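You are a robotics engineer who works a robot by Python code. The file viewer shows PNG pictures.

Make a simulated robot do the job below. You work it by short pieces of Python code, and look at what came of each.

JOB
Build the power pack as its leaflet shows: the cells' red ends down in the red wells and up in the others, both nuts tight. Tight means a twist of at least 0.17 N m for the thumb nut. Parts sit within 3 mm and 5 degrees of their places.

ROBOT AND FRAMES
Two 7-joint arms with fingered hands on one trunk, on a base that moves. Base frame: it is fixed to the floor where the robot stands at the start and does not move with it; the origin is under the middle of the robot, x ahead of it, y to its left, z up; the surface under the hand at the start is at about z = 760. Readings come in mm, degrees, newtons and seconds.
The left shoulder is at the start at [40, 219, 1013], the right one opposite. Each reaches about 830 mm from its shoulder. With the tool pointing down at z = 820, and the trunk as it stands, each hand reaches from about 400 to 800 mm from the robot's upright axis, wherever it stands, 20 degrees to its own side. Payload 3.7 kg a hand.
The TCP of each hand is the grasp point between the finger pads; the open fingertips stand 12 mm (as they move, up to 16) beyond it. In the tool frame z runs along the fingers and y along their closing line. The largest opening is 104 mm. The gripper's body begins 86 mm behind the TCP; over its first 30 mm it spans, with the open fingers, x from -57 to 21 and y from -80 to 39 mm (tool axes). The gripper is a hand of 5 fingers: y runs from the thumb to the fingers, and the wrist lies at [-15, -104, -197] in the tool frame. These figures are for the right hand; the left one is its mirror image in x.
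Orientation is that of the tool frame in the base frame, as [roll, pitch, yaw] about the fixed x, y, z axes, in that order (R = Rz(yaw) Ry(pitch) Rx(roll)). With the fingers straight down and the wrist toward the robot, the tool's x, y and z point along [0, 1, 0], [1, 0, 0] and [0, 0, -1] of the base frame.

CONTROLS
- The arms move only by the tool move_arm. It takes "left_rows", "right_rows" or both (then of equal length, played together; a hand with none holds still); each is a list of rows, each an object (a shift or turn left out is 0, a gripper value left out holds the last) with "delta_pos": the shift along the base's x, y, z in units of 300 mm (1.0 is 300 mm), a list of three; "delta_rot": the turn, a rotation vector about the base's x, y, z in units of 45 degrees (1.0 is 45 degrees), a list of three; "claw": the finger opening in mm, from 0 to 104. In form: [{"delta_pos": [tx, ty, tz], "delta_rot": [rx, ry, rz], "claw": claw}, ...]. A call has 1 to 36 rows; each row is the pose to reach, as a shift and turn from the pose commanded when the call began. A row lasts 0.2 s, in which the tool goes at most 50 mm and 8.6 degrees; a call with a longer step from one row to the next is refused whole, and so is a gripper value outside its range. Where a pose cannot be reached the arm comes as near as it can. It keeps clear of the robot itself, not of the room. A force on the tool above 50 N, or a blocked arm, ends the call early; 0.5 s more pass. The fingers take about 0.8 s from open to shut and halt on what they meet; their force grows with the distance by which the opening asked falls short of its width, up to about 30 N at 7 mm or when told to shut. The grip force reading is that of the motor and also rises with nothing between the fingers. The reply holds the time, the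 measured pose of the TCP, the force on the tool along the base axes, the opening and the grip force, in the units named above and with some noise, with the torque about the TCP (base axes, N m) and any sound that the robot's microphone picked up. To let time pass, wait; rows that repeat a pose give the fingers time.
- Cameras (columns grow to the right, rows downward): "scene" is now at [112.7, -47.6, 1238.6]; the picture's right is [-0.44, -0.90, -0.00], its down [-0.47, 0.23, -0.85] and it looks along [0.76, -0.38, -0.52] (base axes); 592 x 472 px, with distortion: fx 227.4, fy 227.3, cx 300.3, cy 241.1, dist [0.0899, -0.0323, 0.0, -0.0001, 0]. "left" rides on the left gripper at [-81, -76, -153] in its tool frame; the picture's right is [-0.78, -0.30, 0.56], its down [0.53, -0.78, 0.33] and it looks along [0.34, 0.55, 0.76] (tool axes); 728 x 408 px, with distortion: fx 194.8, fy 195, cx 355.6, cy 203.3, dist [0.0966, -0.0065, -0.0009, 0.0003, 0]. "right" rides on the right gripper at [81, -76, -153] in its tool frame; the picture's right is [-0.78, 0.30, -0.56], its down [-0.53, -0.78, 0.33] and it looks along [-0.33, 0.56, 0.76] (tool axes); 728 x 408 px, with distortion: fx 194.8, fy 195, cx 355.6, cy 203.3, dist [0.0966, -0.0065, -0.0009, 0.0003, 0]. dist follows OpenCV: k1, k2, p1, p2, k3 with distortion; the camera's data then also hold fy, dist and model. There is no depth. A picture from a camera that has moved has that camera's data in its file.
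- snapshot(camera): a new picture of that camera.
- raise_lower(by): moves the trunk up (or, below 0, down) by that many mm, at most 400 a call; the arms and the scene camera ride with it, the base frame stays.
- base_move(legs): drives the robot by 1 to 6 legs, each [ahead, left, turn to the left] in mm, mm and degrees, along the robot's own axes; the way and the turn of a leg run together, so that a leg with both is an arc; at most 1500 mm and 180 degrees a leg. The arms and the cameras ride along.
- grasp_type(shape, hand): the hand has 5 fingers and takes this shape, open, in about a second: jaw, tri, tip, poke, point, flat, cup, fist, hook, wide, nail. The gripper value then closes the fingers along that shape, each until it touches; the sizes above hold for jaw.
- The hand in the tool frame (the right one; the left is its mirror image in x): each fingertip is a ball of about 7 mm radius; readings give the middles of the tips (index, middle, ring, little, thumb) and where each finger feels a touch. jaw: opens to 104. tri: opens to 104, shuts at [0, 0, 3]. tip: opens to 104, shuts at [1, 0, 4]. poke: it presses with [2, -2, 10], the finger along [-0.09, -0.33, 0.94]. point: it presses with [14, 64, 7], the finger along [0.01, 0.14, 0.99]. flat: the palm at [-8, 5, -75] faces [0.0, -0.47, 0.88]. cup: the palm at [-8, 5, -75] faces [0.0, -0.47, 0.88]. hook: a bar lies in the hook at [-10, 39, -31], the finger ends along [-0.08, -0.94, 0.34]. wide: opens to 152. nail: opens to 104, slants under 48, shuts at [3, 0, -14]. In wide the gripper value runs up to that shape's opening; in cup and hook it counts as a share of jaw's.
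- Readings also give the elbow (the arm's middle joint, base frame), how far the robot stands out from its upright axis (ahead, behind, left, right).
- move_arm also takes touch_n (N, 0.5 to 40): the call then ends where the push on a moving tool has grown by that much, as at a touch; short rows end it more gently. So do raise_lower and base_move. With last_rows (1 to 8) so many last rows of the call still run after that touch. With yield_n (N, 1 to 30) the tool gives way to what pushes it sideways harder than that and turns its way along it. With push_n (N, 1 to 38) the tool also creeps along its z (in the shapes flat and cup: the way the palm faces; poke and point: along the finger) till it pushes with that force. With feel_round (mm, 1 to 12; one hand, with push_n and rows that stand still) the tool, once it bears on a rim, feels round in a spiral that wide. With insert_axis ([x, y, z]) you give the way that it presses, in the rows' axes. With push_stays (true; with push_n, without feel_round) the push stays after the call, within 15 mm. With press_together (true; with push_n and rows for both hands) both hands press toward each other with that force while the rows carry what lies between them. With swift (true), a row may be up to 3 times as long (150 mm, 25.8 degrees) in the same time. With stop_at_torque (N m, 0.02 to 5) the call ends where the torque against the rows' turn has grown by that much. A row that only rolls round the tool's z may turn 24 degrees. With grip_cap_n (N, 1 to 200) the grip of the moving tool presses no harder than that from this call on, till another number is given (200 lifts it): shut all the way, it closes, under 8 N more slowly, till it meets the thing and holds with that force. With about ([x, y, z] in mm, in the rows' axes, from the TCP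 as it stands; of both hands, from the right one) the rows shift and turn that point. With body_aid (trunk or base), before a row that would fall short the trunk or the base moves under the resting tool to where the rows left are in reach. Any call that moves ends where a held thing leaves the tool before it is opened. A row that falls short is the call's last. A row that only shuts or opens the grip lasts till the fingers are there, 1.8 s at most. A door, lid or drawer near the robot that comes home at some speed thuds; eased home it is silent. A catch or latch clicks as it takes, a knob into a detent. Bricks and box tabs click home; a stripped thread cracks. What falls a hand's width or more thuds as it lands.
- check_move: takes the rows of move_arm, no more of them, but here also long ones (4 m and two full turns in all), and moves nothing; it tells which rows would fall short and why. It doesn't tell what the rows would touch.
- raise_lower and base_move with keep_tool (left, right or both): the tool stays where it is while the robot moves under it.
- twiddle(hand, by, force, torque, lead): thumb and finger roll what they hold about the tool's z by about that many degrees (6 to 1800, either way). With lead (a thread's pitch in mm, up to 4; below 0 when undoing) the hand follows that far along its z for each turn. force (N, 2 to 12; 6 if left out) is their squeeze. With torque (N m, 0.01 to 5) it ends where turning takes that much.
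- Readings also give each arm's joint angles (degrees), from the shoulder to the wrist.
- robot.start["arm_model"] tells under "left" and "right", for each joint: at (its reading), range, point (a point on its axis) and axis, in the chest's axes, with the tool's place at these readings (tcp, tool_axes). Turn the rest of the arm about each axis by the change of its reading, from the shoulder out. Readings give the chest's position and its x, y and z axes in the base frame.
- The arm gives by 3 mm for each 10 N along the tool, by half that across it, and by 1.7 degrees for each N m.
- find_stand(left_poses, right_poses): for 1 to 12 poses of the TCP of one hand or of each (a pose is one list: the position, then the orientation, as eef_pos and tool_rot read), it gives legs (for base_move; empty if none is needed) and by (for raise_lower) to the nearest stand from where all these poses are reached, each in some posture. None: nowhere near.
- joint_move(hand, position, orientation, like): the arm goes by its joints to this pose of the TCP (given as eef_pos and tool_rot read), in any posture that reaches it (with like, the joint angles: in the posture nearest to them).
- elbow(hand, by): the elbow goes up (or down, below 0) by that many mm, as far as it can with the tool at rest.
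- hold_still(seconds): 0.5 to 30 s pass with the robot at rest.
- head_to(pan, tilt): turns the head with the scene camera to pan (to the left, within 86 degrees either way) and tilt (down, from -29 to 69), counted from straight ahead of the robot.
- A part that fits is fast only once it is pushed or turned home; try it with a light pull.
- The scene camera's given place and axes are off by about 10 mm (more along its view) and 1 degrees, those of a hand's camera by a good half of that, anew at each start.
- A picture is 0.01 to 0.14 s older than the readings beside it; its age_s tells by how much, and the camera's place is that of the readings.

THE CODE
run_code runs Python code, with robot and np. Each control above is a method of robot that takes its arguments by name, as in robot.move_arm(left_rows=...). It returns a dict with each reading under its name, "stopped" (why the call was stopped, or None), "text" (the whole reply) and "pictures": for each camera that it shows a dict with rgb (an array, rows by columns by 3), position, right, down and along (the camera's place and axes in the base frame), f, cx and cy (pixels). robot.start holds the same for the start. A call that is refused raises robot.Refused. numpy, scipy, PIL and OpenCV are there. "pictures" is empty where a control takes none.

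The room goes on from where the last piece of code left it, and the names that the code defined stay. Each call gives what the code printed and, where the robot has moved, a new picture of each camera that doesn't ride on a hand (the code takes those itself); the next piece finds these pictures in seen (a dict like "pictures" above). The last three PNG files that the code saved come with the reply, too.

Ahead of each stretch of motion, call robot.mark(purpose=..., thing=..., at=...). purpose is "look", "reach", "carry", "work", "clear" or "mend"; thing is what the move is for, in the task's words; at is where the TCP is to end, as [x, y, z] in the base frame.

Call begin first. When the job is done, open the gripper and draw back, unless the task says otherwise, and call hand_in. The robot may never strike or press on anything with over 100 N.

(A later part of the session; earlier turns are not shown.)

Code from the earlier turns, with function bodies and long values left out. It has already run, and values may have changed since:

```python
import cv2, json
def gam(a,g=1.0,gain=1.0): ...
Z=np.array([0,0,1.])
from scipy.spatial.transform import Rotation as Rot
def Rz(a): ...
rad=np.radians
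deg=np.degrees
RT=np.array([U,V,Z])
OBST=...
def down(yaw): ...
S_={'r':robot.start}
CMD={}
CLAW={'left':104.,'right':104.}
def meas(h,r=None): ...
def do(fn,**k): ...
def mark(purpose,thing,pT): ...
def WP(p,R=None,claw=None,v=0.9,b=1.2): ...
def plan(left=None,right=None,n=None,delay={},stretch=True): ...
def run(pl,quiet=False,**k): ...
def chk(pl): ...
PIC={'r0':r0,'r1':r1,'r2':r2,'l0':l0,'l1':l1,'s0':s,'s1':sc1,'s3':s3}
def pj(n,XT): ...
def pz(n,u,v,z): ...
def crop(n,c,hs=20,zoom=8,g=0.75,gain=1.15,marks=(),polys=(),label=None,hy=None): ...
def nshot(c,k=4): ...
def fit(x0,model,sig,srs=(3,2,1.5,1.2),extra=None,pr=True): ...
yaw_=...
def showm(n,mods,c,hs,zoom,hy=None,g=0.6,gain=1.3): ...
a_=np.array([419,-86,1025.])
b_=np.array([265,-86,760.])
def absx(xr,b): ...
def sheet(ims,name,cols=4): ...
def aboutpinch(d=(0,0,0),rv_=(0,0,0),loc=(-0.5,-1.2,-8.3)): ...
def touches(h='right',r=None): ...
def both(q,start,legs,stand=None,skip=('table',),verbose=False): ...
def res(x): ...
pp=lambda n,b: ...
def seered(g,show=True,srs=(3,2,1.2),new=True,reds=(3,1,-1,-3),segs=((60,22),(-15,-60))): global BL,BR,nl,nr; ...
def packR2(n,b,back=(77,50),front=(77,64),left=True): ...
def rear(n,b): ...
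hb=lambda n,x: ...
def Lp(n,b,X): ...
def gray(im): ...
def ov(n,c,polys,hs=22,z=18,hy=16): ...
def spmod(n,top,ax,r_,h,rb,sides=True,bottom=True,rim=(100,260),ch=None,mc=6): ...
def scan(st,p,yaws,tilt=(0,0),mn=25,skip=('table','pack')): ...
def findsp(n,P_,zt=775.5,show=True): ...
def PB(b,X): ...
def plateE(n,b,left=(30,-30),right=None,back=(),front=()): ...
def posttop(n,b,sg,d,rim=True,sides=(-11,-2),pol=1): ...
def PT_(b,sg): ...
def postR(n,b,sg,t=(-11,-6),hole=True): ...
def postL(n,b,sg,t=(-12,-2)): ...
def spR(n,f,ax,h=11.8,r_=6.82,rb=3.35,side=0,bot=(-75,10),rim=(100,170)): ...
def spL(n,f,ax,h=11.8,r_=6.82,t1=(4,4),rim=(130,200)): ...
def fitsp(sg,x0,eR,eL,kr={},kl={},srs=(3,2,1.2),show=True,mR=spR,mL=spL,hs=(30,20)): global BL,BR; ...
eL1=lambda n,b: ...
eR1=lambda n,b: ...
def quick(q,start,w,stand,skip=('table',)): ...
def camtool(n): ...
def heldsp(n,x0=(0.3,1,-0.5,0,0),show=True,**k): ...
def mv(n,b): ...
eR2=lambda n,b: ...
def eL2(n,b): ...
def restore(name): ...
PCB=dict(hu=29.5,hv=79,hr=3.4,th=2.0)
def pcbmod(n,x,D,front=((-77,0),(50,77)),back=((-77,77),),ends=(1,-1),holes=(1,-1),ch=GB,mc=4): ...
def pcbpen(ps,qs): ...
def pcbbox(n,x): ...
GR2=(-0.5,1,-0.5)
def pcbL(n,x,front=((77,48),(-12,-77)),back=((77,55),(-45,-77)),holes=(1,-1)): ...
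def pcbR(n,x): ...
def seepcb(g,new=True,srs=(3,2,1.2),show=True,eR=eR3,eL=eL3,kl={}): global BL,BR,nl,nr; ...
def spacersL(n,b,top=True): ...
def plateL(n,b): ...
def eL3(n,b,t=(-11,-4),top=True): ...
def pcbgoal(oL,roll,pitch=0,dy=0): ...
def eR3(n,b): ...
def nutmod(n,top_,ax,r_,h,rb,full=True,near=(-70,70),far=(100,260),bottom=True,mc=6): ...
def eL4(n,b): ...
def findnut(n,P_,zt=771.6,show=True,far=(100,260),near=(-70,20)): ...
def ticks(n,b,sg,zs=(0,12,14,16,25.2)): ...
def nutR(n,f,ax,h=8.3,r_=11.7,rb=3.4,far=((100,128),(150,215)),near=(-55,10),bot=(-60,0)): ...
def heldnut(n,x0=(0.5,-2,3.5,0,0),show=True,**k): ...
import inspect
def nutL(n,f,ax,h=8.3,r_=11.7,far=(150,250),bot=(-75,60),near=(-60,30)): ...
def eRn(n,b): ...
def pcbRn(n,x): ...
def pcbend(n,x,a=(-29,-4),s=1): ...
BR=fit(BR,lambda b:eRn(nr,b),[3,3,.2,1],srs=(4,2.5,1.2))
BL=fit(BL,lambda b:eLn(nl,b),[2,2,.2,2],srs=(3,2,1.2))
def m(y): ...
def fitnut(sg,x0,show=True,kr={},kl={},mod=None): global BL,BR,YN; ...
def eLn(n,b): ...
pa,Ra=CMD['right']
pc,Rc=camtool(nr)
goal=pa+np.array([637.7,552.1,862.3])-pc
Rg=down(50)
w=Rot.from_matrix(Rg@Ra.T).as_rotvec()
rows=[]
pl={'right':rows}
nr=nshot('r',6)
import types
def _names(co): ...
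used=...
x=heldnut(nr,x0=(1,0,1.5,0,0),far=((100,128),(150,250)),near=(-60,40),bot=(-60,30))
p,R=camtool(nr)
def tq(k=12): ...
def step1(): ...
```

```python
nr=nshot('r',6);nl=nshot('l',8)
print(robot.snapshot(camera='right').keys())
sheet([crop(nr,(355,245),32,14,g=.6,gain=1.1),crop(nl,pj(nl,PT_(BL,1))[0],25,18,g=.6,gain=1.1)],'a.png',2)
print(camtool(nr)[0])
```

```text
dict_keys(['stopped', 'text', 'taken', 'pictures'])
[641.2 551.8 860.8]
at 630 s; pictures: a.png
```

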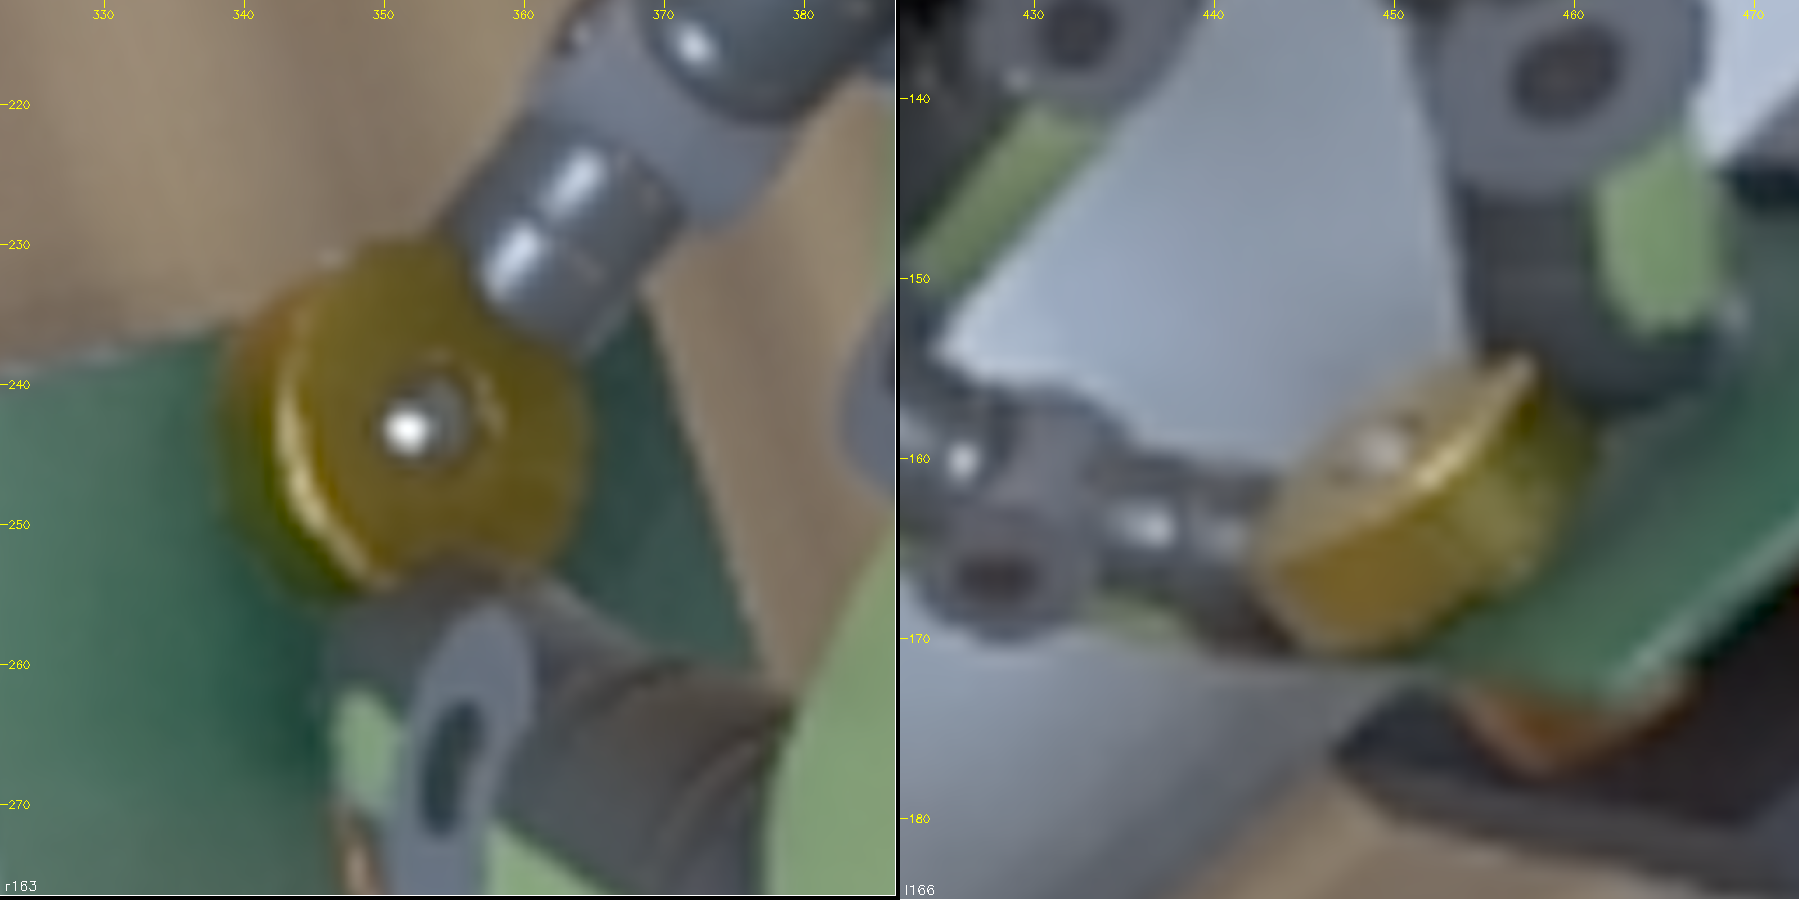

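```python
def turnnut(total,step,loc,stop,**k):
    pl={'right':[aboutpinch(rv_=(0,0,-a),loc=loc)+(None,) for a in np.arange(step,total+1e-6,step)]}
    y0=deg(np.arctan2(*meas('right')[1][[1,0],1]));r=run(pl,stop_at_torque=stop,**k)
    print('turned',y0-deg(np.arctan2(*meas('right')[1][[1,0],1])),'torque',r['right_ft_torque'],'tips',r['right_fingertips'][0],r['right_fingertips'][4]);return r
x=heldnut(nr,x0=(4,0,0,0,0),show=False)
r=turnnut(40,2.5,(x[0]-0.7,x[1],0),0.22)
nr=nshot('r',6);nl=nshot('l',8)
sheet([crop(nr,(355,245),32,14,g=.6,gain=1.1),crop(nl,pj(nl,PT_(BL,1))[0],25,18,g=.6,gain=1.1)],'a.png',2)
```

```text
fit [4.87, -1.14, 0.28, 0.0, 0.06] sd [0.48, 0.52, 0.94, 0.02, 0.03] n 32/44 med 0.1
STOPPED: stopped in row 16 (right hand): the held thing left the tool; the commanded pose is now the measured one
t 634.1 chest [ 143.1  145.1 1220. ] hd 39.7 ["right joints allow a turn about the tool's z of: [10.0, -90.0]", 'stopped in row 16 (right hand): the held thing left the tool; the commanded pose is now the measured one']
  right [639.1 549.7 861.3] err [0. 0. 0.] [0. 0. 0.] F [ 0.8 -0.5 -0.1] w 1.5 g 25.1 | q [69, -6, -80, 42, 29, -76, 84] phi 71 clr 50 pack15
turned 39.19790560277183 torque [0.01, 0.04, 0.0] tips [4.2, -5.8, -2.0] [-4.9, 7.1, -2.8]
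at 634 s; pictures: scene, a.png
```

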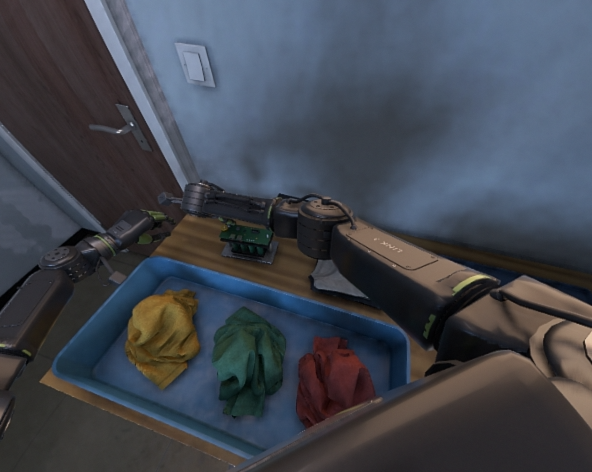

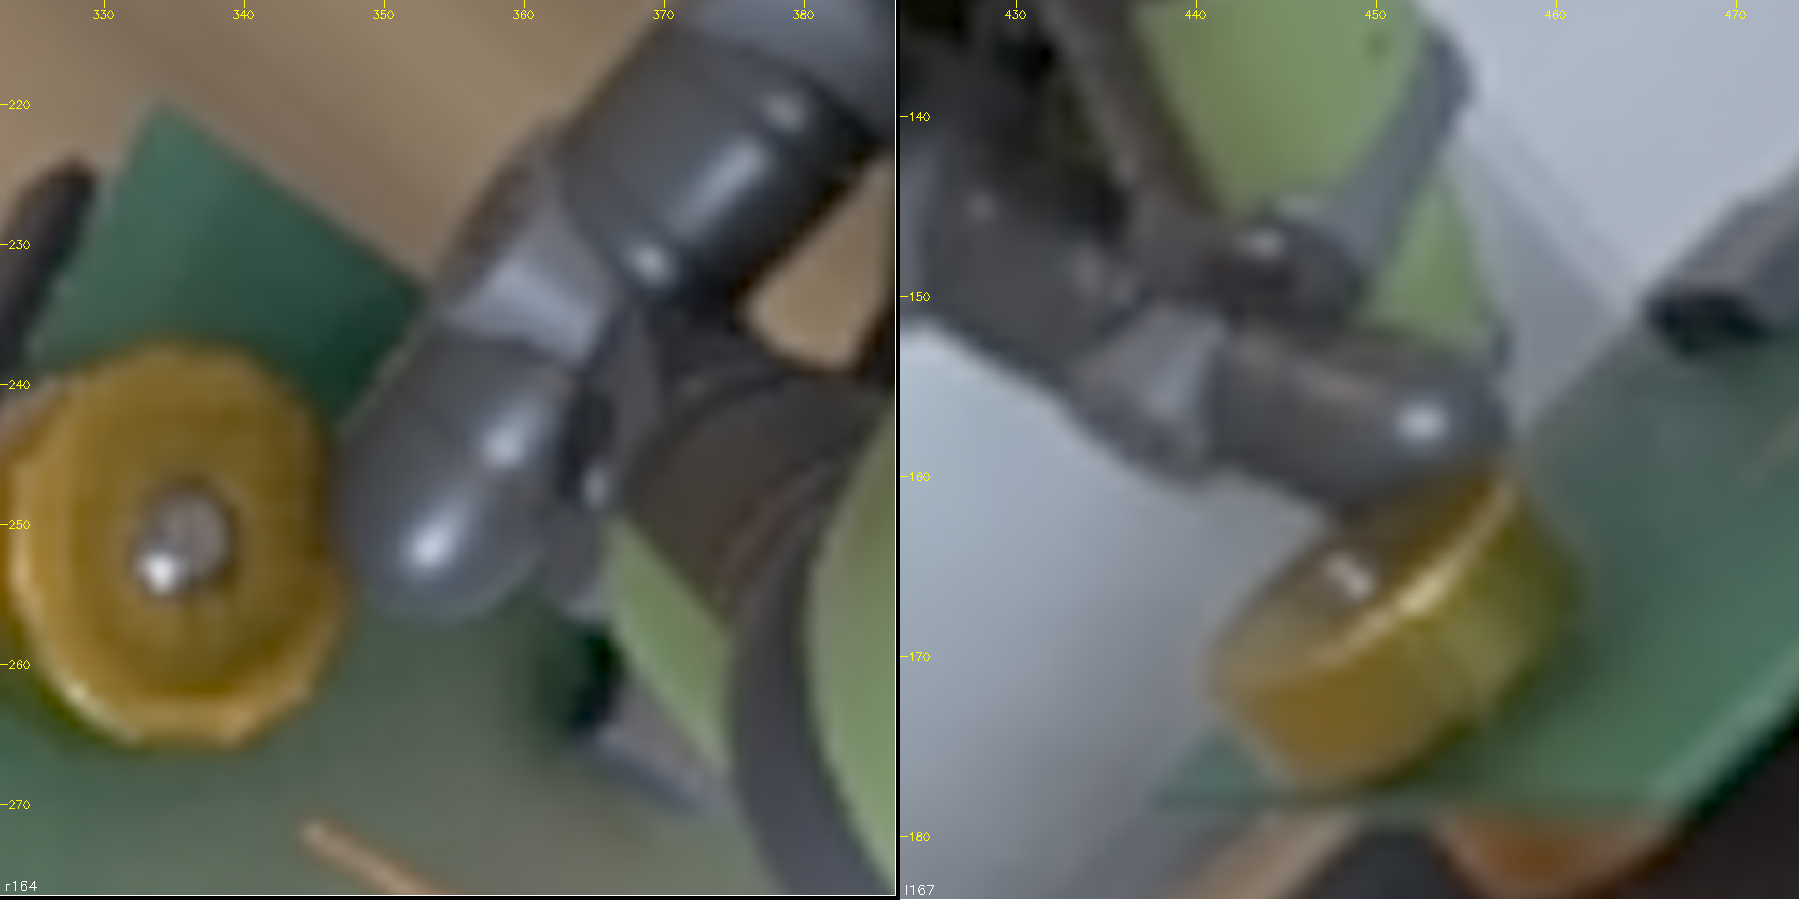

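```python
c=pj('l166',[636,482,815])[0]
sheet([crop(n,c,95,5,g=.6,gain=1.1) for n in ('l164',nl)]+[crop(n,(355,260),120,4,g=.6,gain=1.1) for n in ('r161',nr)],'a.png',2)
```

```text
at 634 s; pictures: a.png
```

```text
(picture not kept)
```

```python
def guess_pack():
    a=pz(nr,(336,251),861.0);b=pz(nr,(447.5,324),860.7);a=np.ravel(a);b=np.ravel(b);print(a,b,np.linalg.norm(a-b))
    return a,b
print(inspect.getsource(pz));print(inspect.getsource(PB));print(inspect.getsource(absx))
a_,b_=guess_pack()
yaw_=deg(np.arctan2(-(a_-b_)[0],(a_-b_)[1]))+0.65;print(yaw_)
c_0=a_[:2]-(Rz(rad(yaw_))@[0.9,70.7,0])[:2]
BR=np.array([c_0[0],c_0[1],yaw_,0.]);BL=BR+[1.3,-0.5,0,-1]
def eRp(n,b): return plateE(n,b,left=(0,-30),front=((-72,72),))+pcbmod(n,absx([0,0.4,849.3,-0.7,0,0],b),PCB,front=((-77,77),),back=(),ends=(-1,),holes=(),ch=GR2)+pcbend(n,absx([0,0.4,849.3,-0.7,0,0],b))+nutR(n,PT_(b,1)-[0,0,7.9],Z,far=((100,150),(215,250)),near=(-60,60),bot=None)
BR=fit(BR,lambda b:eRp(nr,b),[3,3,2,1.5],srs=(5,3,1.5));BL=fit(BL,lambda b:eLn(nl,b)+nutL(nl,PT_(b,1)-[0,0,7.9],Z,far=(200,250)),[3,3,2,1.5],srs=(5,3,1.5))
sheet([showm(nr,eRp(nr,BR),(370,290),95,5,g=.6,gain=1.1),showm(nl,eLn(nl,BL)+nutL(nl,PT_(BL,1)-[0,0,7.9],Z),pj(nl,[636,482,825])[0],95,5,g=.6,gain=1.1)],'a.png',2)
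```

```text
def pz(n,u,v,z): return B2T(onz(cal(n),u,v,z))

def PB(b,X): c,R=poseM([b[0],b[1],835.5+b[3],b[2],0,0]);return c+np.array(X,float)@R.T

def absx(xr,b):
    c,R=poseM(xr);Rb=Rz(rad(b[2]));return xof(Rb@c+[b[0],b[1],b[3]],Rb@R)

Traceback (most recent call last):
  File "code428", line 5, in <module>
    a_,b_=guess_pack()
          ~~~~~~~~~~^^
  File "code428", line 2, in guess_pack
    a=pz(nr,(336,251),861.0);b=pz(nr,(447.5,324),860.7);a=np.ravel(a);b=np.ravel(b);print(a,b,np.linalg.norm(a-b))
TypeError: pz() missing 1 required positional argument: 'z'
at 634 s; pictures: none, as the robot has not moved
```

```python
a_=np.ravel(pz(nr,336,251,861.0));b_=np.ravel(pz(nr,447.5,324,860.7));print(a_,b_,np.linalg.norm(a_-b_))
yaw_=deg(np.arctan2(-(a_-b_)[0],(a_-b_)[1]))+0.65;print(yaw_)
c_0=a_[:2]-(Rz(rad(yaw_))@[0.9,70.7,0])[:2]
BR=np.array([c_0[0],c_0[1],yaw_,0.]);BL=BR+[1.3,-0.5,0,-1]
def eRp(n,b): return plateE(n,b,left=(0,-30),front=((-72,72),))+pcbmod(n,absx([0,0.4,849.3,-0.7,0,0],b),PCB,front=((-77,77),),back=(),ends=(-1,),holes=(),ch=GR2)+pcbend(n,absx([0,0.4,849.3,-0.7,0,0],b))+nutR(n,PT_(b,1)-[0,0,7.9],Z,far=((100,150),(215,250)),near=(-60,60),bot=None)
BR=fit(BR,lambda b:eRp(nr,b),[3,3,2,1.5],srs=(5,3,1.5));BL=fit(BR+[1.3,-0.5,0,-1],lambda b:eLn(nl,b)+nutL(nl,PT_(b,1)-[0,0,7.9],Z,far=(200,250)),[3,3,2,1.5],srs=(5,3,1.5))
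sheet([showm(nr,eRp(nr,BR),(370,290),95,5,g=.6,gain=1.1),showm(nl,eLn(nl,BL)+nutL(nl,PT_(BL,1)-[0,0,7.9],Z),pj(nl,[636,482,825])[0],95,5,g=.6,gain=1.1)],'a.png',2)
```

```text
[619.5 563.6 861. ] [637.5 424.7 860.7] 140.05227556555664
8.04383648146982
fit [627.86, 493.84, 8.04, 1.1] sd [0.19, 0.18, 0.14, 0.37] n 81/98 med 0.37
fit [630.98, 493.66, 8.7, -1.21] sd [0.63, 0.34, 0.22, 0.29] n 95/112 med 0.18
at 634 s; pictures: a.png
```

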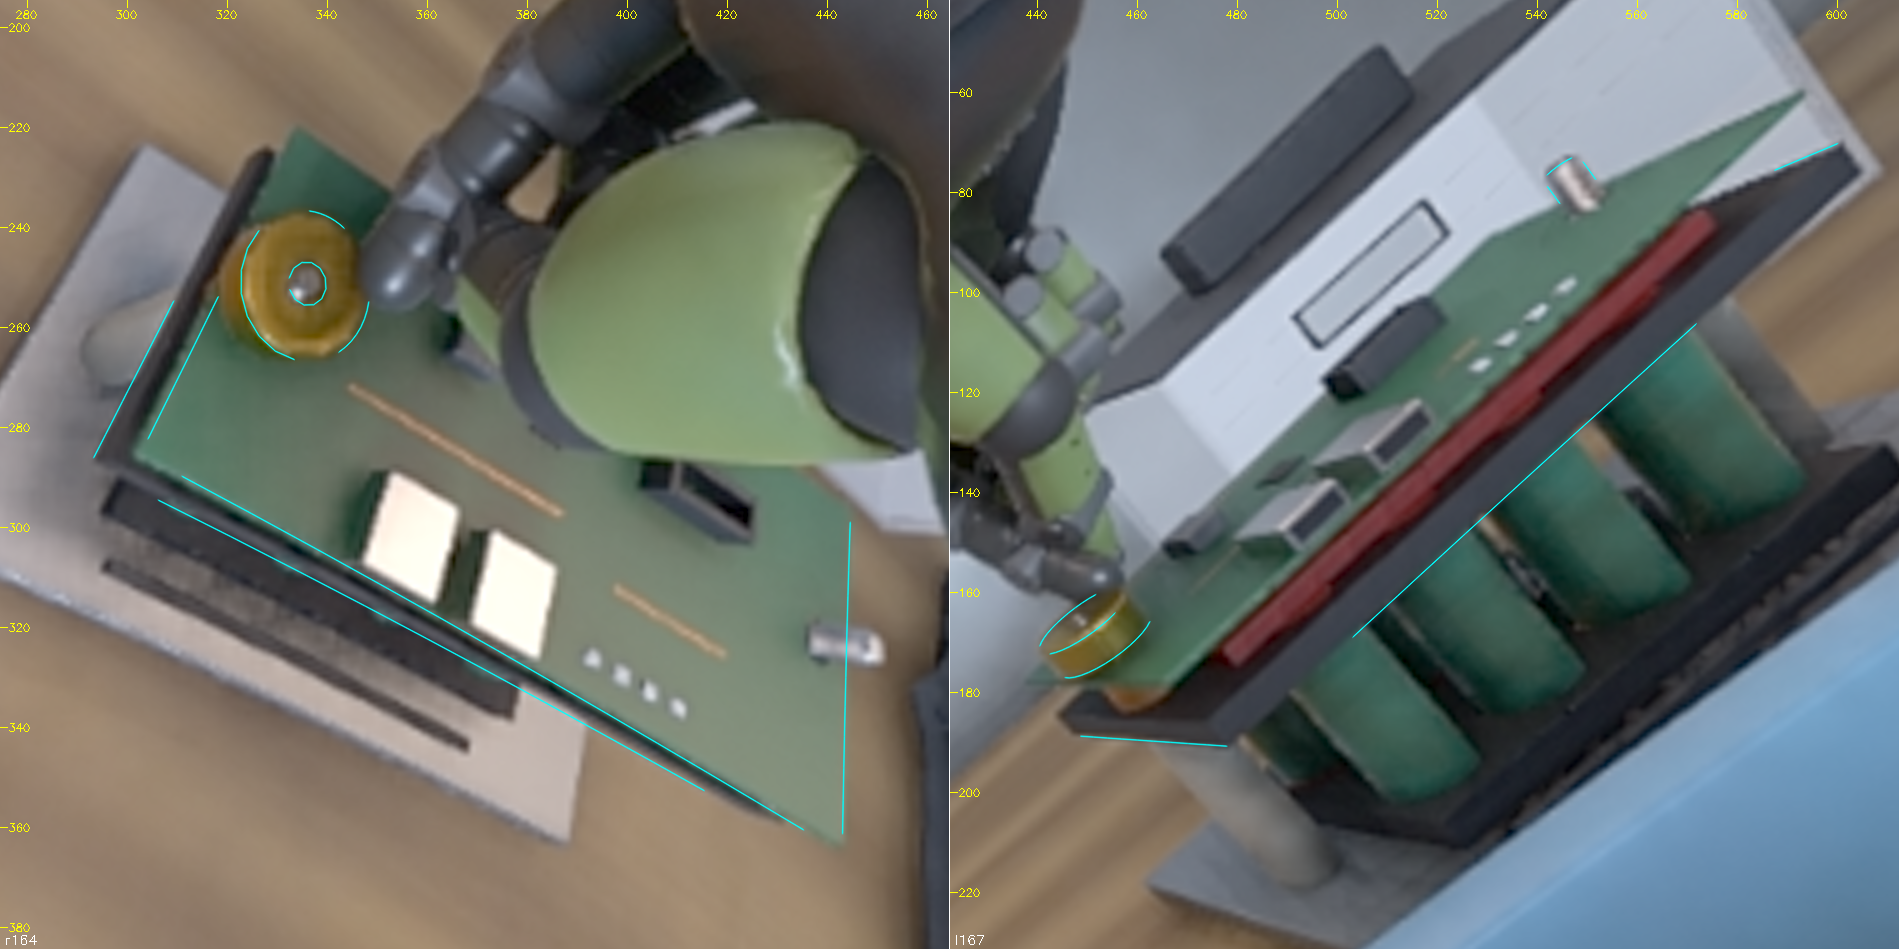

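```python
def scanreads():
    seen_=set()
    for n,p_ in PIC.items():
        rd=p_.get('read') if isinstance(p_,dict) else None
        if not rd or rd.get('time_s') in seen_ or 'right_fingertips' not in rd: continue
        seen_.add(rd['time_s']);pp_,R_=meas('right',rd);F=R_.T@RT@np.array(rd.get('right_mean force',rd['right_force']));Tq=R_.T@RT@np.array(rd['right_ft_torque']);ft=np.array(rd['right_fingertips'])
        if rd['right_grasp_force']>1 or rd['right_shape']=='tri':
            print(n,rd['time_s'],rd['right_shape'],'w',rd['right_width'],'g',rd['right_grasp_force'],'F',F.round(1),'Tz %.2f'%Tq[2],'I',ft[0],'M',ft[1],'T',ft[4])
scanreads()
```

```text
-38.7   3. ]
r74 298.5 tri w 67.9 g 0.2 F [ 0.8  0.4 -0.3] Tz 0.00 I [ 8.9 39.9  3.9] M [-9.3 40.1  4.1] T [ -0.3 -41.    3.1]
r75 300.4 tri w 67.9 g 0.1 F [0.1 0.1 0. ] Tz 0.03 I [ 8.9 39.9  3.9] M [-8.9 40.1  3.2] T [ -0.3 -41.    3.1]
r76 302.7 tri w 51.9 g 0.7 F [ 0.5  1.1 -0.8] Tz 0.01 I [ 9.  33.2  4.1] M [-7.8 34.7  3.8] T [  0.4 -34.    2.4]
r77 304.1 tri w 65.1 g 0.1 F [0.3 0.1 0.7] Tz 0.00 I [ 8.6 39.8  4. ] M [-8.  40.5  4.1] T [ -0.6 -40.    2.8]
r78 305.8 tri w 57.9 g 8.3 F [-0.1 -0.3 -0.2] Tz -0.03 I [ 9.3 36.2  3.6] M [-7.4 37.   3.9] T [ -0.7 -35.3   3.6]
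r79 312.3 tri w 55.1 g 7.8 F [-0.   0.2  0. ] Tz -0.02 I [ 8.5 34.4  4.5] M [-7.6 35.3  3.5] T [  0.  -34.9   3.3]
r80 313.8 tri w 55.1 g 7.5 F [ 0.2 -0.9  0.3] Tz 0.01 I [ 8.5 34.4  4.5] M [-7.6 35.3  3.5] T [  0.  -34.9   3.3]
r81 315.3 tri w 55.1 g 8.1 F [ 0.6 -0.3  0.2] Tz -0.02 I [ 8.5 34.4  4.5] M [-7.6 35.3  3.5] T [  0.  -34.9   3.3]
r82 317.1 tri w 55.1 g 8.1 F [-0.3 -0.5 -0.7] Tz 0.03 I [ 8.5 34.4  4.5] M [-9.  35.5  2.8] T [  0.  -34.9   3.3]
r83 323.8 tri w 41.5 g 0.1 F [-0.7  0.2 -0.3] Tz 0.01 I [ 9.5 27.4  3.4] M [-9.1 27.3  2.7] T [  0.  -27.3   3.1]
r84 332.1 tri w 11.0 g 13.7 F [-0.5  0.2  2.9] Tz 0.00 I [ 8.2 11.1  3.3] M [-9.3 11.   2.9] T [ -0.4 -11.6   3.2]
r90 351.0 nail w 9.6 g 4.7 F [-1.1 -0.6 -3.9] Tz 0.03 I [  3.8  11.2 -13.5] M [ -9.1  -3.6 -53. ] T [  3.5 -14.1 -15. ]
r91 352.2 nail w 8.2 g 5.2 F [0.7 0.4 0.9] Tz 0.05 I [  4.1   9.8 -13.1] M [ -9.6  -3.  -57.3] T [  3.5 -14.1 -15. ]
r92 354.2 nail w 8.2 g 5.0 F [ 0.2 -0.4 -0.1] Tz 0.00 I [  4.1   9.8 -13.1] M [ -9.6  -3.  -57.3] T [  3.5 -14.1 -15. ]
r93 358.1 tri w 97.2 g 0.0 F [-1.7 -0.3  0.1] Tz -0.05 I [ 9.2 57.4  2.7] M [-9.  55.7  5.2] T [  0.8 -58.2   1.7]
r94 361.8 tri w 22.9 g 4.2 F [ 0.1  0.1 -0.5] Tz -0.01 I [ 8.8 18.3  4. ] M [-8.4 18.3  4.1] T [ -0.7 -20.3   4. ]
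r95 365.2 tri w 10.0 g 7.2 F [-0.1  0.1 -0.8] Tz 0.00 I [ 9.2 11.5  3.7] M [-8.7 12.2  3.5] T [ -0.5 -13.6   3.2]
r96 368.9 tri w 20.3 g 0.1 F [-0.8  0.8 -8.4] Tz -0.02 I [ 7.9 15.8  3.7] M [-7.6 16.3  4. ] T [ -1.2 -17.3   2. ]
r97 370.0 tri w 22.0 g 0.0 F [-0.2 -0.6  0.2] Tz 0.01 I [ 9.2 18.2  3.6] M [-7.2 18.1  3.6] T [  0.  -19.3   3.1]
r98 370.6 tri w 21.6 g 0.1 F [ 0.1  0.  -0.3] Tz 0.02 I [ 9.2 18.2  3.6] M [-7.2 18.1  3.6] T [ -0.1 -18.3   3.1]
r99 371.7 tri w 9.1 g 7.1 F [-0.4  0.1 -1.4] Tz -0.01 I [ 8.7 13.1  3.8] M [-7.6 11.7  3.9] T [  0.4 -12.4   3.3]
r100 372.7 tri w 0.1 g 0.0 F [ 0.2 -0.2  0.2] Tz -0.04 I [9.7 7.5 4.1] M [-9.1  4.7  4.1] T [-0.3 -7.2  3.2]
r102 379.0 nail w 8.0 g 5.9 F [0.6 0.1 0.1] Tz 0.00 I [  3.3  11.1 -13. ] M [ -9.3  -3.6 -59.1] T [  3.5 -14.2 -15.3]
r103 380.0 nail w 7.9 g 5.1 F [ 0.4  0.1 -0. ] Tz 0.03 I [  3.3  11.1 -13. ] M [ -8.8  -2.1 -58.9] T [  2.1 -13.9 -14.9]
r104 381.4 nail w 7.9 g 5.9 F [ 0.6 -1.  -0.7] Tz 0.01 I [  3.3  11.1 -13. ] M [ -8.8  -2.1 -58.9] T [  2.1 -13.9 -14.9]
r105 387.1 nail w 7.9 g 6.2 F [0.2 1.  0.8] Tz -0.02 I [  4.2  10.4 -13.2] M [ -8.8  -2.1 -58.9] T [  1.3 -14.3 -14. ]
r106 388.4 nail w 8.3 g 6.2 F [ 0.1 -0.  -0.3] Tz 0.02 I [  3.1  11.4 -12.5] M [ -8.8  -2.1 -58.9] T [  2.5 -12.5 -15.3]
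r107 389.3 nail w 8.0 g 6.2 F [-0.7  0.1  0.5] Tz 0.02 I [  3.2  10.6 -13.3] M [ -8.8  -2.1 -58.9] T [  2.1 -13.7 -15. ]
r108 390.0 nail w 8.0 g 5.9 F [ 0.5  0.6 -0.2] Tz 0.01 I [  3.2  10.6 -13.3] M [ -8.8  -2.1 -58.9] T [  2.1 -13.7 -15. ]
r109 390.9 nail w 8.0 g 5.8 F [ 0.7  0.1 -0. ] Tz -0.00 I [  3.2  10.6 -13.3] M [ -8.8  -2.1 -58.9] T [  2.1 -13.7 -15. ]
r110 391.9 nail w 8.1 g 6.5 F [-0.1 -0.7 -1.6] Tz 0.01 I [  3.2  10.6 -13.3] M [ -8.8  -2.1 -58.9] T [  2.1 -13.7 -15. ]
r116 409.8 nail w 8.1 g 5.6 F [-0.2  0.   0. ] Tz 0.05 I [  4.4  10.1 -12.8] M [ -8.7  -4.5 -52.4] T [  3.1 -13.5 -15.2]
r117 411.1 nail w 7.9 g 5.7 F [ 1.7 -0.8  0.6] Tz -0.01 I [  4.4  10.1 -12.8] M [ -8.7  -1.6 -59.7] T [  3.1 -13.5 -15.2]
l131 413.5 nail w 7.9 g 5.9 F [0.3 1.  0.2] Tz -0.02 I [  4.4  10.1 -12.8] M [ -8.7  -1.6 -59.7] T [  3.1 -13.5 -15.2]
r118 418.3 nail w 5.2 g 6.3 F [-0.1  0.1  0.1] Tz 0.03 I [  3.1   8.9 -12.8] M [ -8.7  -1.6 -59.7] T [  1.9 -13.4 -14.9]
r119 422.0 nail w 5.2 g 5.7 F [-0.4  0.4  0.6] Tz -0.03 I [  3.1   8.9 -12.8] M [ -8.7  -1.6 -59.7] T [  1.9 -13.4 -14.9]
r120 425.5 nail w 5.3 g 5.5 F [-0.2 -0.4 -0.6] Tz 0.01 I [  3.7   9.5 -13. ] M [ -8.7  -1.6 -59.7] T [  1.9 -13.4 -14.9]
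l135 426.1 nail w 5.3 g 5.8 F [-0.3  0.2 -0.3] Tz -0.00 I [  3.7   9.5 -13. ] M [ -8.7  -1.6 -59.7] T [  1.9 -13.4 -14.9]
l137 429.4 nail w 5.3 g 5.8 F [-0.1 -0.2 -0.5] Tz 0.02 I [  3.7   9.5 -13. ] M [ -8.7  -1.6 -59.7] T [  1.9 -13.4 -14.9]
r123 430.5 nail w 5.3 g 5.9 F [-0.2 -0.3 -2.1] Tz 0.02 I [  3.7   9.5 -13. ] M [ -8.7  -1.6 -59.7] T [  3.3 -14.  -15.2]
r124 431.5 nail w 5.8 g 6.1 F [ 1.3 -0.1 -0.9] Tz -0.01 I [  3.7   9.5 -13. ] M [ -8.7  -1.6 -59.7] T [  2.4 -14.  -14.5]
r125 432.4 nail w 5.8 g 5.9 F [-0.6 -0.5 -0. ] Tz -0.03 I [  3.7   9.5 -13. ] M [ -8.7  -1.6 -59.7] T [  2.4 -14.  -14.5]
r126 433.4 nail w 5.8 g 6.1 F [ 1.1 -0.1  0.5] Tz -0.02 I [  3.    9.  -12.3] M [ -8.7  -1.6 -59.7] T [  2.7 -13.9 -15.1]
r127 434.2 nail w 5.7 g 6.5 F [-0.9 -1.   1.2] Tz 0.04 I [  3.    9.  -12.3] M [ -8.7  -1.6 -59.7] T [  2.7 -13.9 -15.1]
r128 435.3 nail w 5.7 g 5.9 F [ 0.  -1.1  0.3] Tz 0.02 I [  3.    9.  -12.3] M [ -8.7  -1.6 -59.7] T [  2.7 -13.9 -15.1]
r133 447.2 tip w 9.2 g 6.1 F [-0.5 -0.8  0.4] Tz -0.00 I [ 0.9 10.3  3.9] M [ -9.3  -3.1 -52. ] T [ -0.5 -13.5   2.5]
r134 453.5 tip w 9.3 g 5.8 F [-0.2  0.6 -0.2] Tz -0.01 I [ 0.9 10.3  3.9] M [ -8.1  -2.  -57.2] T [ -0.5 -13.5   2.5]
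r135 454.2 tip w 9.3 g 6.4 F [ 0.4 -0.2 -0.5] Tz -0.03 I [ 0.9 10.3  3.9] M [ -8.1  -2.  -57.2] T [ -0.5 -13.5   2.5]
r136 455.9 tip w 9.2 g 5.7 F [-0.2 -0.8 -0.6] Tz -0.03 I [1.3 8.8 4.5] M [ -8.1  -2.  -57.2] T [ -0.5 -13.5   2.5]
r140 469.0 tip w 9.4 g 5.5 F [-0.2  0.4 -3.3] Tz -0.02 I [ 1.  11.5  3.9] M [ -7.7  -3.7 -49.7] T [  0.1 -13.    2.8]
r141 474.8 tip w 8.3 g 6.0 F [-0.1  0.2  0.5] Tz 0.02 I [ 1.  11.5  3.9] M [ -8.5  -2.5 -57.9] T [  0.  -12.    3.6]
r142 477.3 tip w 8.0 g 6.3 F [ 0.2 -0.7 -2. ] Tz -0.01 I [1.  9.8 4.8] M [ -8.5  -2.5 -57.9] T [ -0.2 -12.9   3.3]
l153 480.5 tri w 96.0 g 0.0 F [-1.2  0.9 -0.3] Tz -0.00 I [ 8.6 53.5  3.5] M [-8.3 53.1  4.6] T [ -0.4 -59.1   2.2]
r144 487.6 tri w 79.4 g 0.1 F [-0.  -1.   0.6] Tz 0.02 I [ 7.8 46.2  4. ] M [-9.2 46.1  4. ] T [ -0.1 -47.    2.5]
r145 489.5 tri w 74.8 g 0.1 F [-0.4  0.2 -0.1] Tz -0.02 I [ 8.4 43.4  4.5] M [-8.6 43.9  4.1] T [  0.2 -45.3   2.7]
r146 490.6 tri w 62.4 g 0.1 F [-0.1 -0.4 -2.6] Tz -0.01 I [ 7.5 35.2  4. ] M [-8.7 35.5  2.9] T [  0.1 -42.5   3.5]
r147 491.1 tri w 57.0 g 8.6 F [ 0.2 -0.3 -2.6] Tz -0.01 I [ 8.6 32.8  3.8] M [-8.7 33.2  4.4] T [  0.  -40.1   2.5]
r148 492.2 tri w 53.8 g 9.2 F [0.2 0.8 0.3] Tz -0.03 I [ 8.6 32.8  3.8] M [-8.2 31.9  3.7] T [ -0.3 -37.5   2.2]
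r149 499.8 tri w 53.2 g 9.1 F [ 0.2 -1.3  0.1] Tz -0.00 I [ 9.7 30.5  3.6] M [-9.2 31.9  4. ] T [  0.8 -38.6   3. ]
r150 501.2 tri w 53.3 g 8.6 F [ 0.2 -0.3  0.4] Tz -0.00 I [ 9.7 30.5  3.6] M [-8.4 31.7  2.5] T [  0.8 -38.6   3. ]
r151 501.8 tri w 53.3 g 9.2 F [ 0.2  0.9 -0.4] Tz -0.01 I [ 9.7 30.5  3.6] M [-8.4 31.7  2.5] T [  0.8 -38.6   3. ]
r152 503.5 tri w 53.3 g 8.8 F [ 0.9 -0.7 -1.9] Tz -0.00 I [ 9.7 30.5  3.6] M [-8.4 31.7  2.5] T [  0.8 -38.6   3. ]
r156 517.0 tip w 17.6 g 3.3 F [-0.6 -0.  -0.4] Tz -0.02 I [ 0.5 15.6  3.8] M [ -8.8  -2.6 -55. ] T [ -0.6 -18.1   3.6]
r157 522.3 tip w 16.0 g 3.3 F [-0.5 -0.2  0.4] Tz 0.03 I [ 0.2 16.   5. ] M [ -8.8  -2.6 -55. ] T [  0.4 -17.1   2.8]
r158 523.0 tip w 16.0 g 2.7 F [-0.2 -1.   0.2] Tz 0.01 I [ 0.2 16.   5. ] M [ -8.8  -2.6 -55. ] T [  0.4 -17.1   2.8]
r159 524.9 tip w 15.6 g 3.3 F [ 0.6 -0.5 -1.5] Tz -0.02 I [ 0.4 15.3  4. ] M [ -8.   -4.4 -53. ] T [ -1.1 -16.5   3.5]
r163 630.2 tip w 19.0 g 24.7 F [-3.   0.2 -1.7] Tz 0.00 I [ 1.7 12.9  2.6] M [ -8.6  -3.8 -56.4] T [ -3.7 -14.1   0.8]
r164 634.1 tip w 1.5 g 25.1 F [-0.6  0.7  0.1] Tz -0.00 I [ 4.2 -5.8 -2. ] M [ -8.8  -2.3 -57. ] T [-4.9  7.1 -2.8]
at 634 s; pictures: none, as the robot has not moved
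```

```python
def ortho(n,b,z,ur=(-45,45),vr=(-95,95),s=9):
    us=np.arange(ur[1],ur[0],-1/s);vs=np.arange(vr[1],vr[0],-1/s);UU,VV=np.meshgrid(us,vs,indexing='ij')
    X=PB(b,np.c_[UU.ravel(),VV.ravel(),np.full(UU.size,z-835.5)]);uv=pj(n,X).reshape(*UU.shape,2).astype(np.float32)
    im=gam(cv2.remap(np.asarray(PIC[n]['rgb'],np.float32),uv[...,0],uv[...,1],cv2.INTER_CUBIC),.6,1.1).astype(np.uint8).copy()
    for v in range(int(np.ceil(vr[0]/10))*10,int(vr[1]),10): a=int((vr[1]-v)*s);cv2.line(im,(a,0),(a,10),(255,255,0),1);cv2.putText(im,str(v),(a-10,24),0,0.45,(255,255,0),1)
    for u in range(int(np.ceil(ur[0]/10))*10,int(ur[1]),10): a=int((ur[1]-u)*s);cv2.line(im,(0,a),(10,a),(255,255,0),1);cv2.putText(im,str(u),(12,a+4),0,0.45,(255,255,0),1)
    return im
b153=fit([636.4,482.4,-0.6,0],lambda b:plateE('r153',b,left=None,front=((-60,60),))+pcbmod('r153',absx([0,0.4,850,-0.7,0,0],b),PCB,holes=(),ch=GR2),[3,3,1,1.5],srs=(4,2.5,1.2))
sheet([ortho('r153',b153,850),ortho(nr,BR,849.3)],'a.png',1)
print(S_['r']['right_joint angles'])
print(OBST)
```

```text
fit [636.16, 483.02, -0.77, 2.11] sd [0.13, 0.13, 0.1, 0.41] n 62/74 med 0.1
[68.6, -5.9, -80.2, 41.8, 29.3, -75.9, 84.4]
{'bin': ([178, 0, 700], [472, 702, 878]), 'cover': ([738, 284, 700], [830, 462, 868]), 'handle': ([775, 332, 700], [795, 416, 892]), 'wall': ([880, -2000, 0], [2000, 2000, 3000]), 'rwall': ([-2000, -2000, 0], [2000, -610, 3000]), 'shelf': ([-300, -700, 1350], [710, -370, 1800]), 'shirt': ([555, 15, 700], [790, 265, 792]), 'table': ([145, -610, 700], [880, 795, 760]), 'side': ([-600, -610, 0], [150, -250, 900]), 'pack': ([600, 400, 700], [672, 565, 862])}
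at 634 s; pictures: a.png
```

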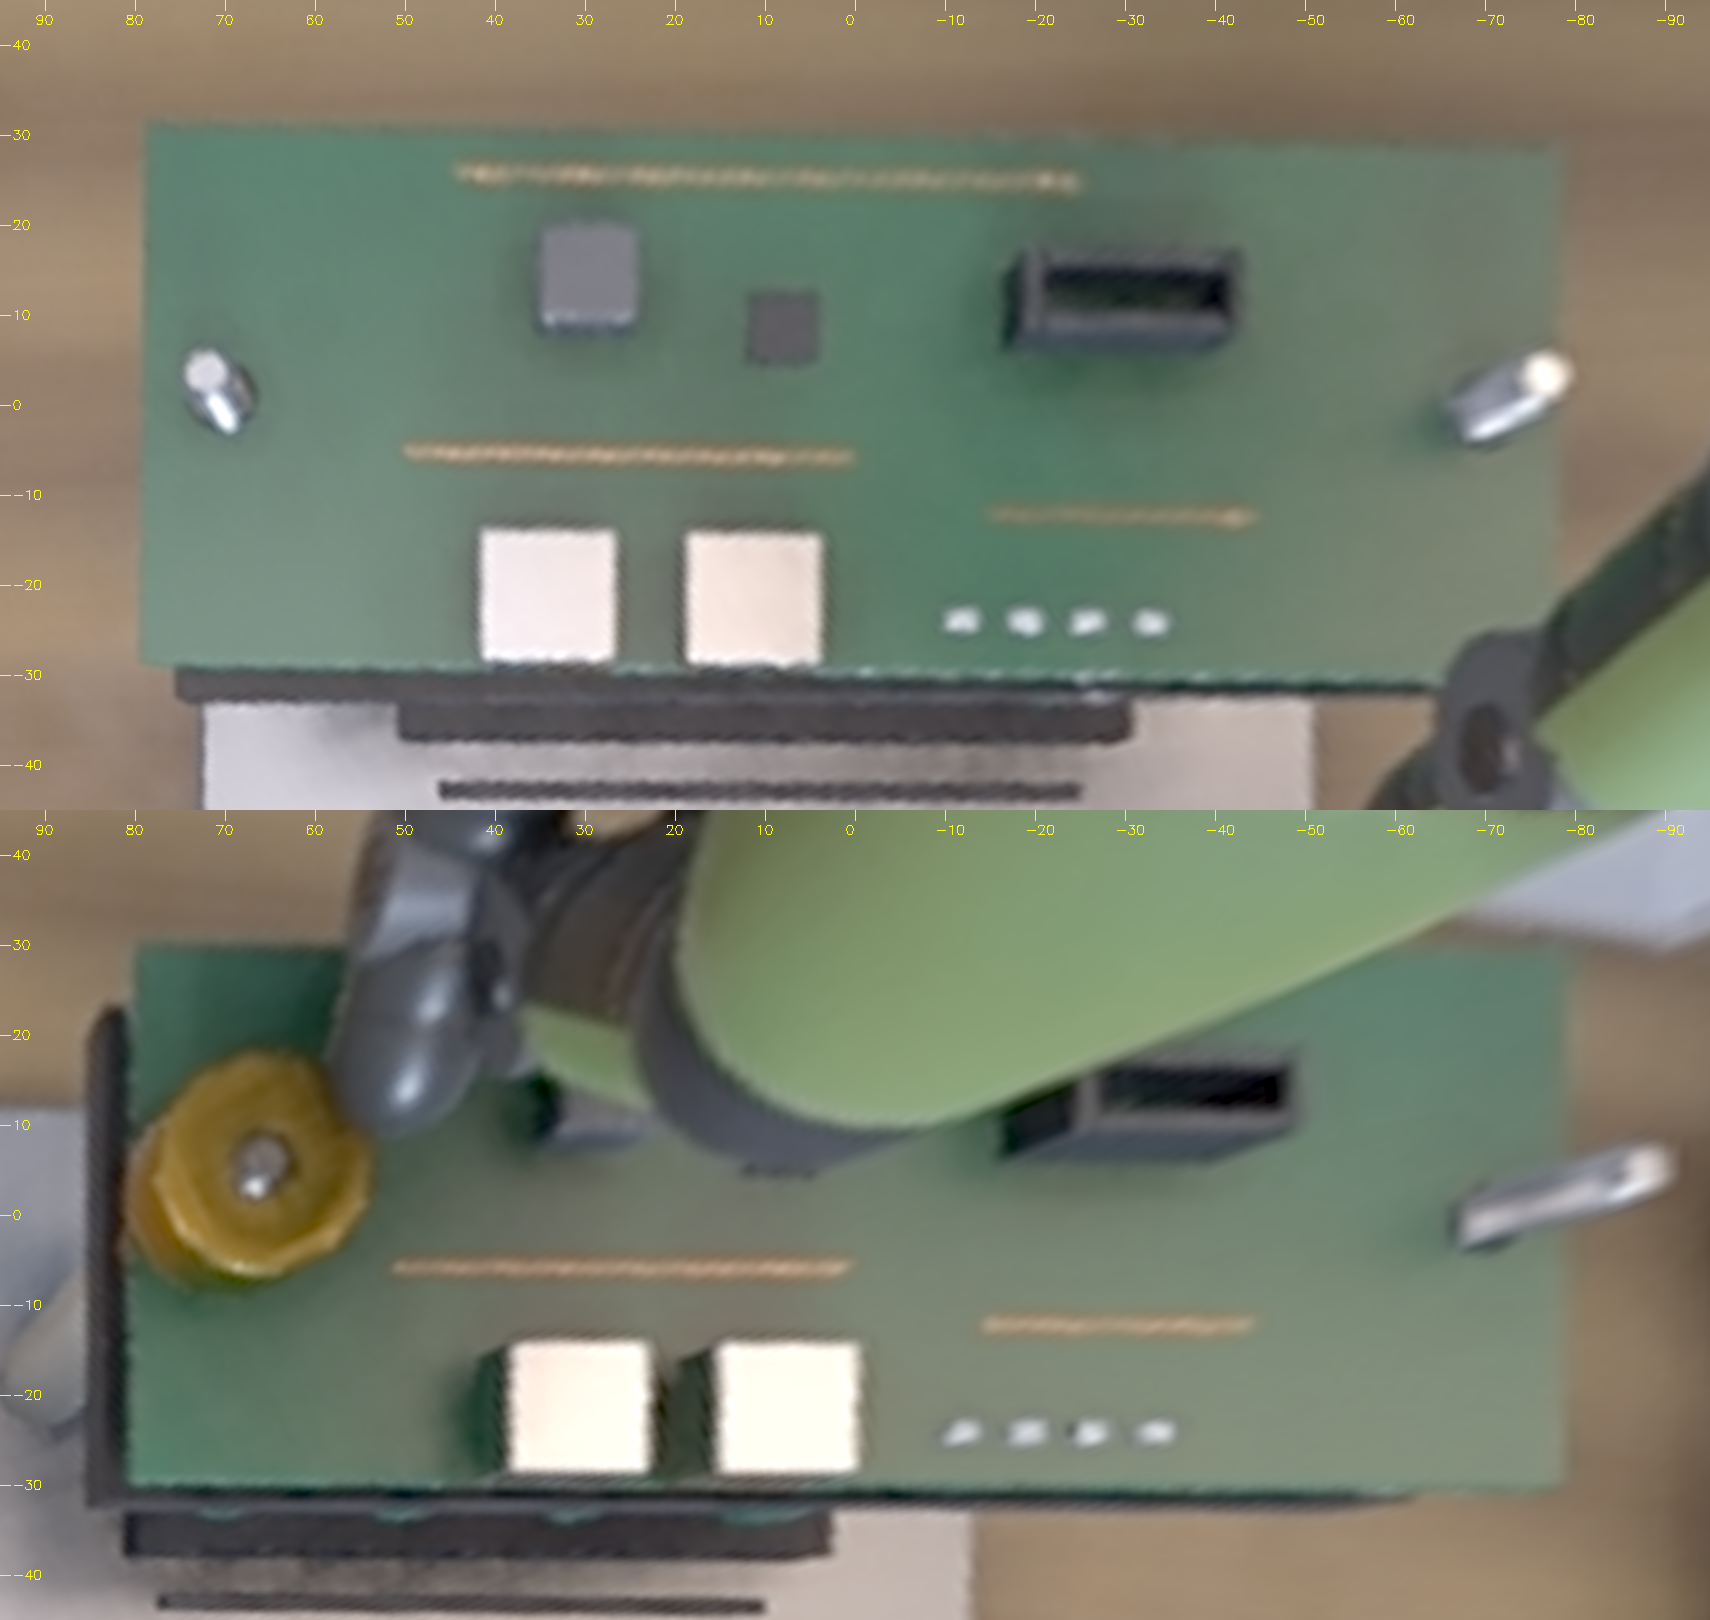

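```python
OBST['pack']=([585,410,700],[672,580,862])
NL=np.array([619.6,563.7,861.2])
def _t():
    q=S_['r']['right_joint angles'];st=CMD['right']
    for y1_ in (85,75):
        legs=[('up',[WP(st[0]+[0,-1,22])]),('over',[WP(NL+[0,0,13],down(y1_))]),('down',[WP(NL)]),('turn',[WP(NL,down(y1_-30)),WP(NL,down(y1_-60))])]
        both(q,st,legs,skip=('table','pack'))
_t()
```

```text
up       sim right 2 rows: clr 123 cover15 @0 lim 18@0 err 0.0 dq 2 end [70, -5, -79, 45, 30, -79, 84] phi 71
over     sim right 12 rows: clr 129 cover15 @4 lim 19@0 err 0.2 dq 13 end [69, 7, -76, 49, 72, -47, -7] phi 72
down     sim right 2 rows: clr 120 cover14 @1 lim 29@1 err 0.1 dq 1 end [68, 6, -76, 47, 72, -46, -9] phi 71
turn     sim right 10 rows: clr 108 bin14 @9 lim 20@9 err 0.2 dq 14 end [68, -3, -82, 48, 32, -70, 75] phi 73
up       sim right 2 rows: clr 123 cover15 @0 lim 11@0 err 0.0 dq 2 end [70, -5, -79, 45, 30, -79, 84] phi 71
over     sim right 12 rows: clr 129 cover15 @4 lim 13@0 err 0.2 dq 13 end [69, 7, -76, 49, 72, -47, -7] phi 72
down     sim right 2 rows: clr 120 cover14 @1 lim 23@1 err 0.1 dq 1 end [68, 6, -76, 47, 72, -46, -9] phi 71
turn     sim right 10 rows: clr 108 bin14 @9 lim 14@9 err 0.2 dq 14 end [68, -3, -82, 48, 32, -70, 75] phi 73
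up       sim right 2 rows: clr 123 cover15 @0 lim 18@0 err 0.0 dq 2 end [70, -5, -79, 45, 30, -79, 84] phi 71
over     sim right 11 rows: clr 129 bin16 @8 lim 19@0 err 0.2 dq 11 end [69, 8, -79, 53, 61, -48, 12] phi 74
down     sim right 2 rows: clr 117 bin16 @1 lim 30@1 err 0.1 dq 1 end [68, 7, -79, 51, 61, -46, 11] phi 73
turn     sim right 10 rows: clr 104 bin14 @9 lim 16@9 err 0.2 dq 12 end [68, -7, -80, 42, 30, -74, 82] phi 71
up       sim right 2 rows: clr 123 cover15 @0 lim 11@0 err 0.0 dq 2 end [70, -5, -79, 45, 30, -79, 84] phi 71
over     sim right 11 rows: clr 129 bin16 @8 lim 13@0 err 0.2 dq 11 end [69, 8, -79, 53, 61, -48, 12] phi 74
down     sim right 2 rows: clr 117 bin16 @1 lim 24@1 err 0.1 dq 1 end [68, 7, -79, 51, 61, -46, 11] phi 73
turn     sim right 10 rows: clr 104 bin14 @9 lim 9@9 err 0.2 dq 12 end [68, -7, -80, 42, 30, -74, 82] phi 71
at 634 s; pictures: none, as the robot has not moved
```

```python
def _t():
    mark('mend','left thumb nut',NL)
    st=CMD['right']
    run({'right':[(st[0]+[0,-1,8],st[1],8),(st[0]+[0,-1,24],st[1],16)]},quiet=True,grip_cap_n=12)
    do('grasp_type',shape='tri',hand='right');CLAW['right']=104.
    pl=plan(right=[WP(NL+[4,-3,22],down(55),55),WP(NL+[0,0,13],down(85),38,v=0.6)]);run(pl)
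_t()
nr=nshot('r',6);nl=nshot('l',6)
x=heldnut(nr,x0=(0,0,13,0,0),far=((100,128),(150,250)),near=(-60,40),bot=(-60,30))
p,R=camtool(nr);print(p,p+R@x[:3],S_['r']['right_fingertips'])
```

```text
t 639.0 chest [ 143.4  145.2 1220.3] hd 39.7 ["right joints allow a turn about the tool's z of: [80.0, -20.0]"]
  right [619.6 565.2 874.8] err [-0.   1.5  0.6] [-0.1  0.3  0.1] F [-0.2 -0.2 -0.5] w 36.5 g 0.0 | q [70, 7, -78, 48, 73, -47, -7] phi 73 clr 64 pack15
fit [-1.16, -0.37, 13.37, -0.01, -0.0] sd [0.49, 0.42, 0.92, 0.03, 0.04] n 36/44 med 0.16
[618.3 565.  876.1] [619.3 564.5 862.7] [[8.7, 25.1, 4.6], [-9.2, 26.7, 3.8], [-24.3, -6.3, -55.1], [-35.3, -8.5, -61.8], [-0.3, -24.7, 2.9]]
at 639 s; pictures: scene, a.png
```

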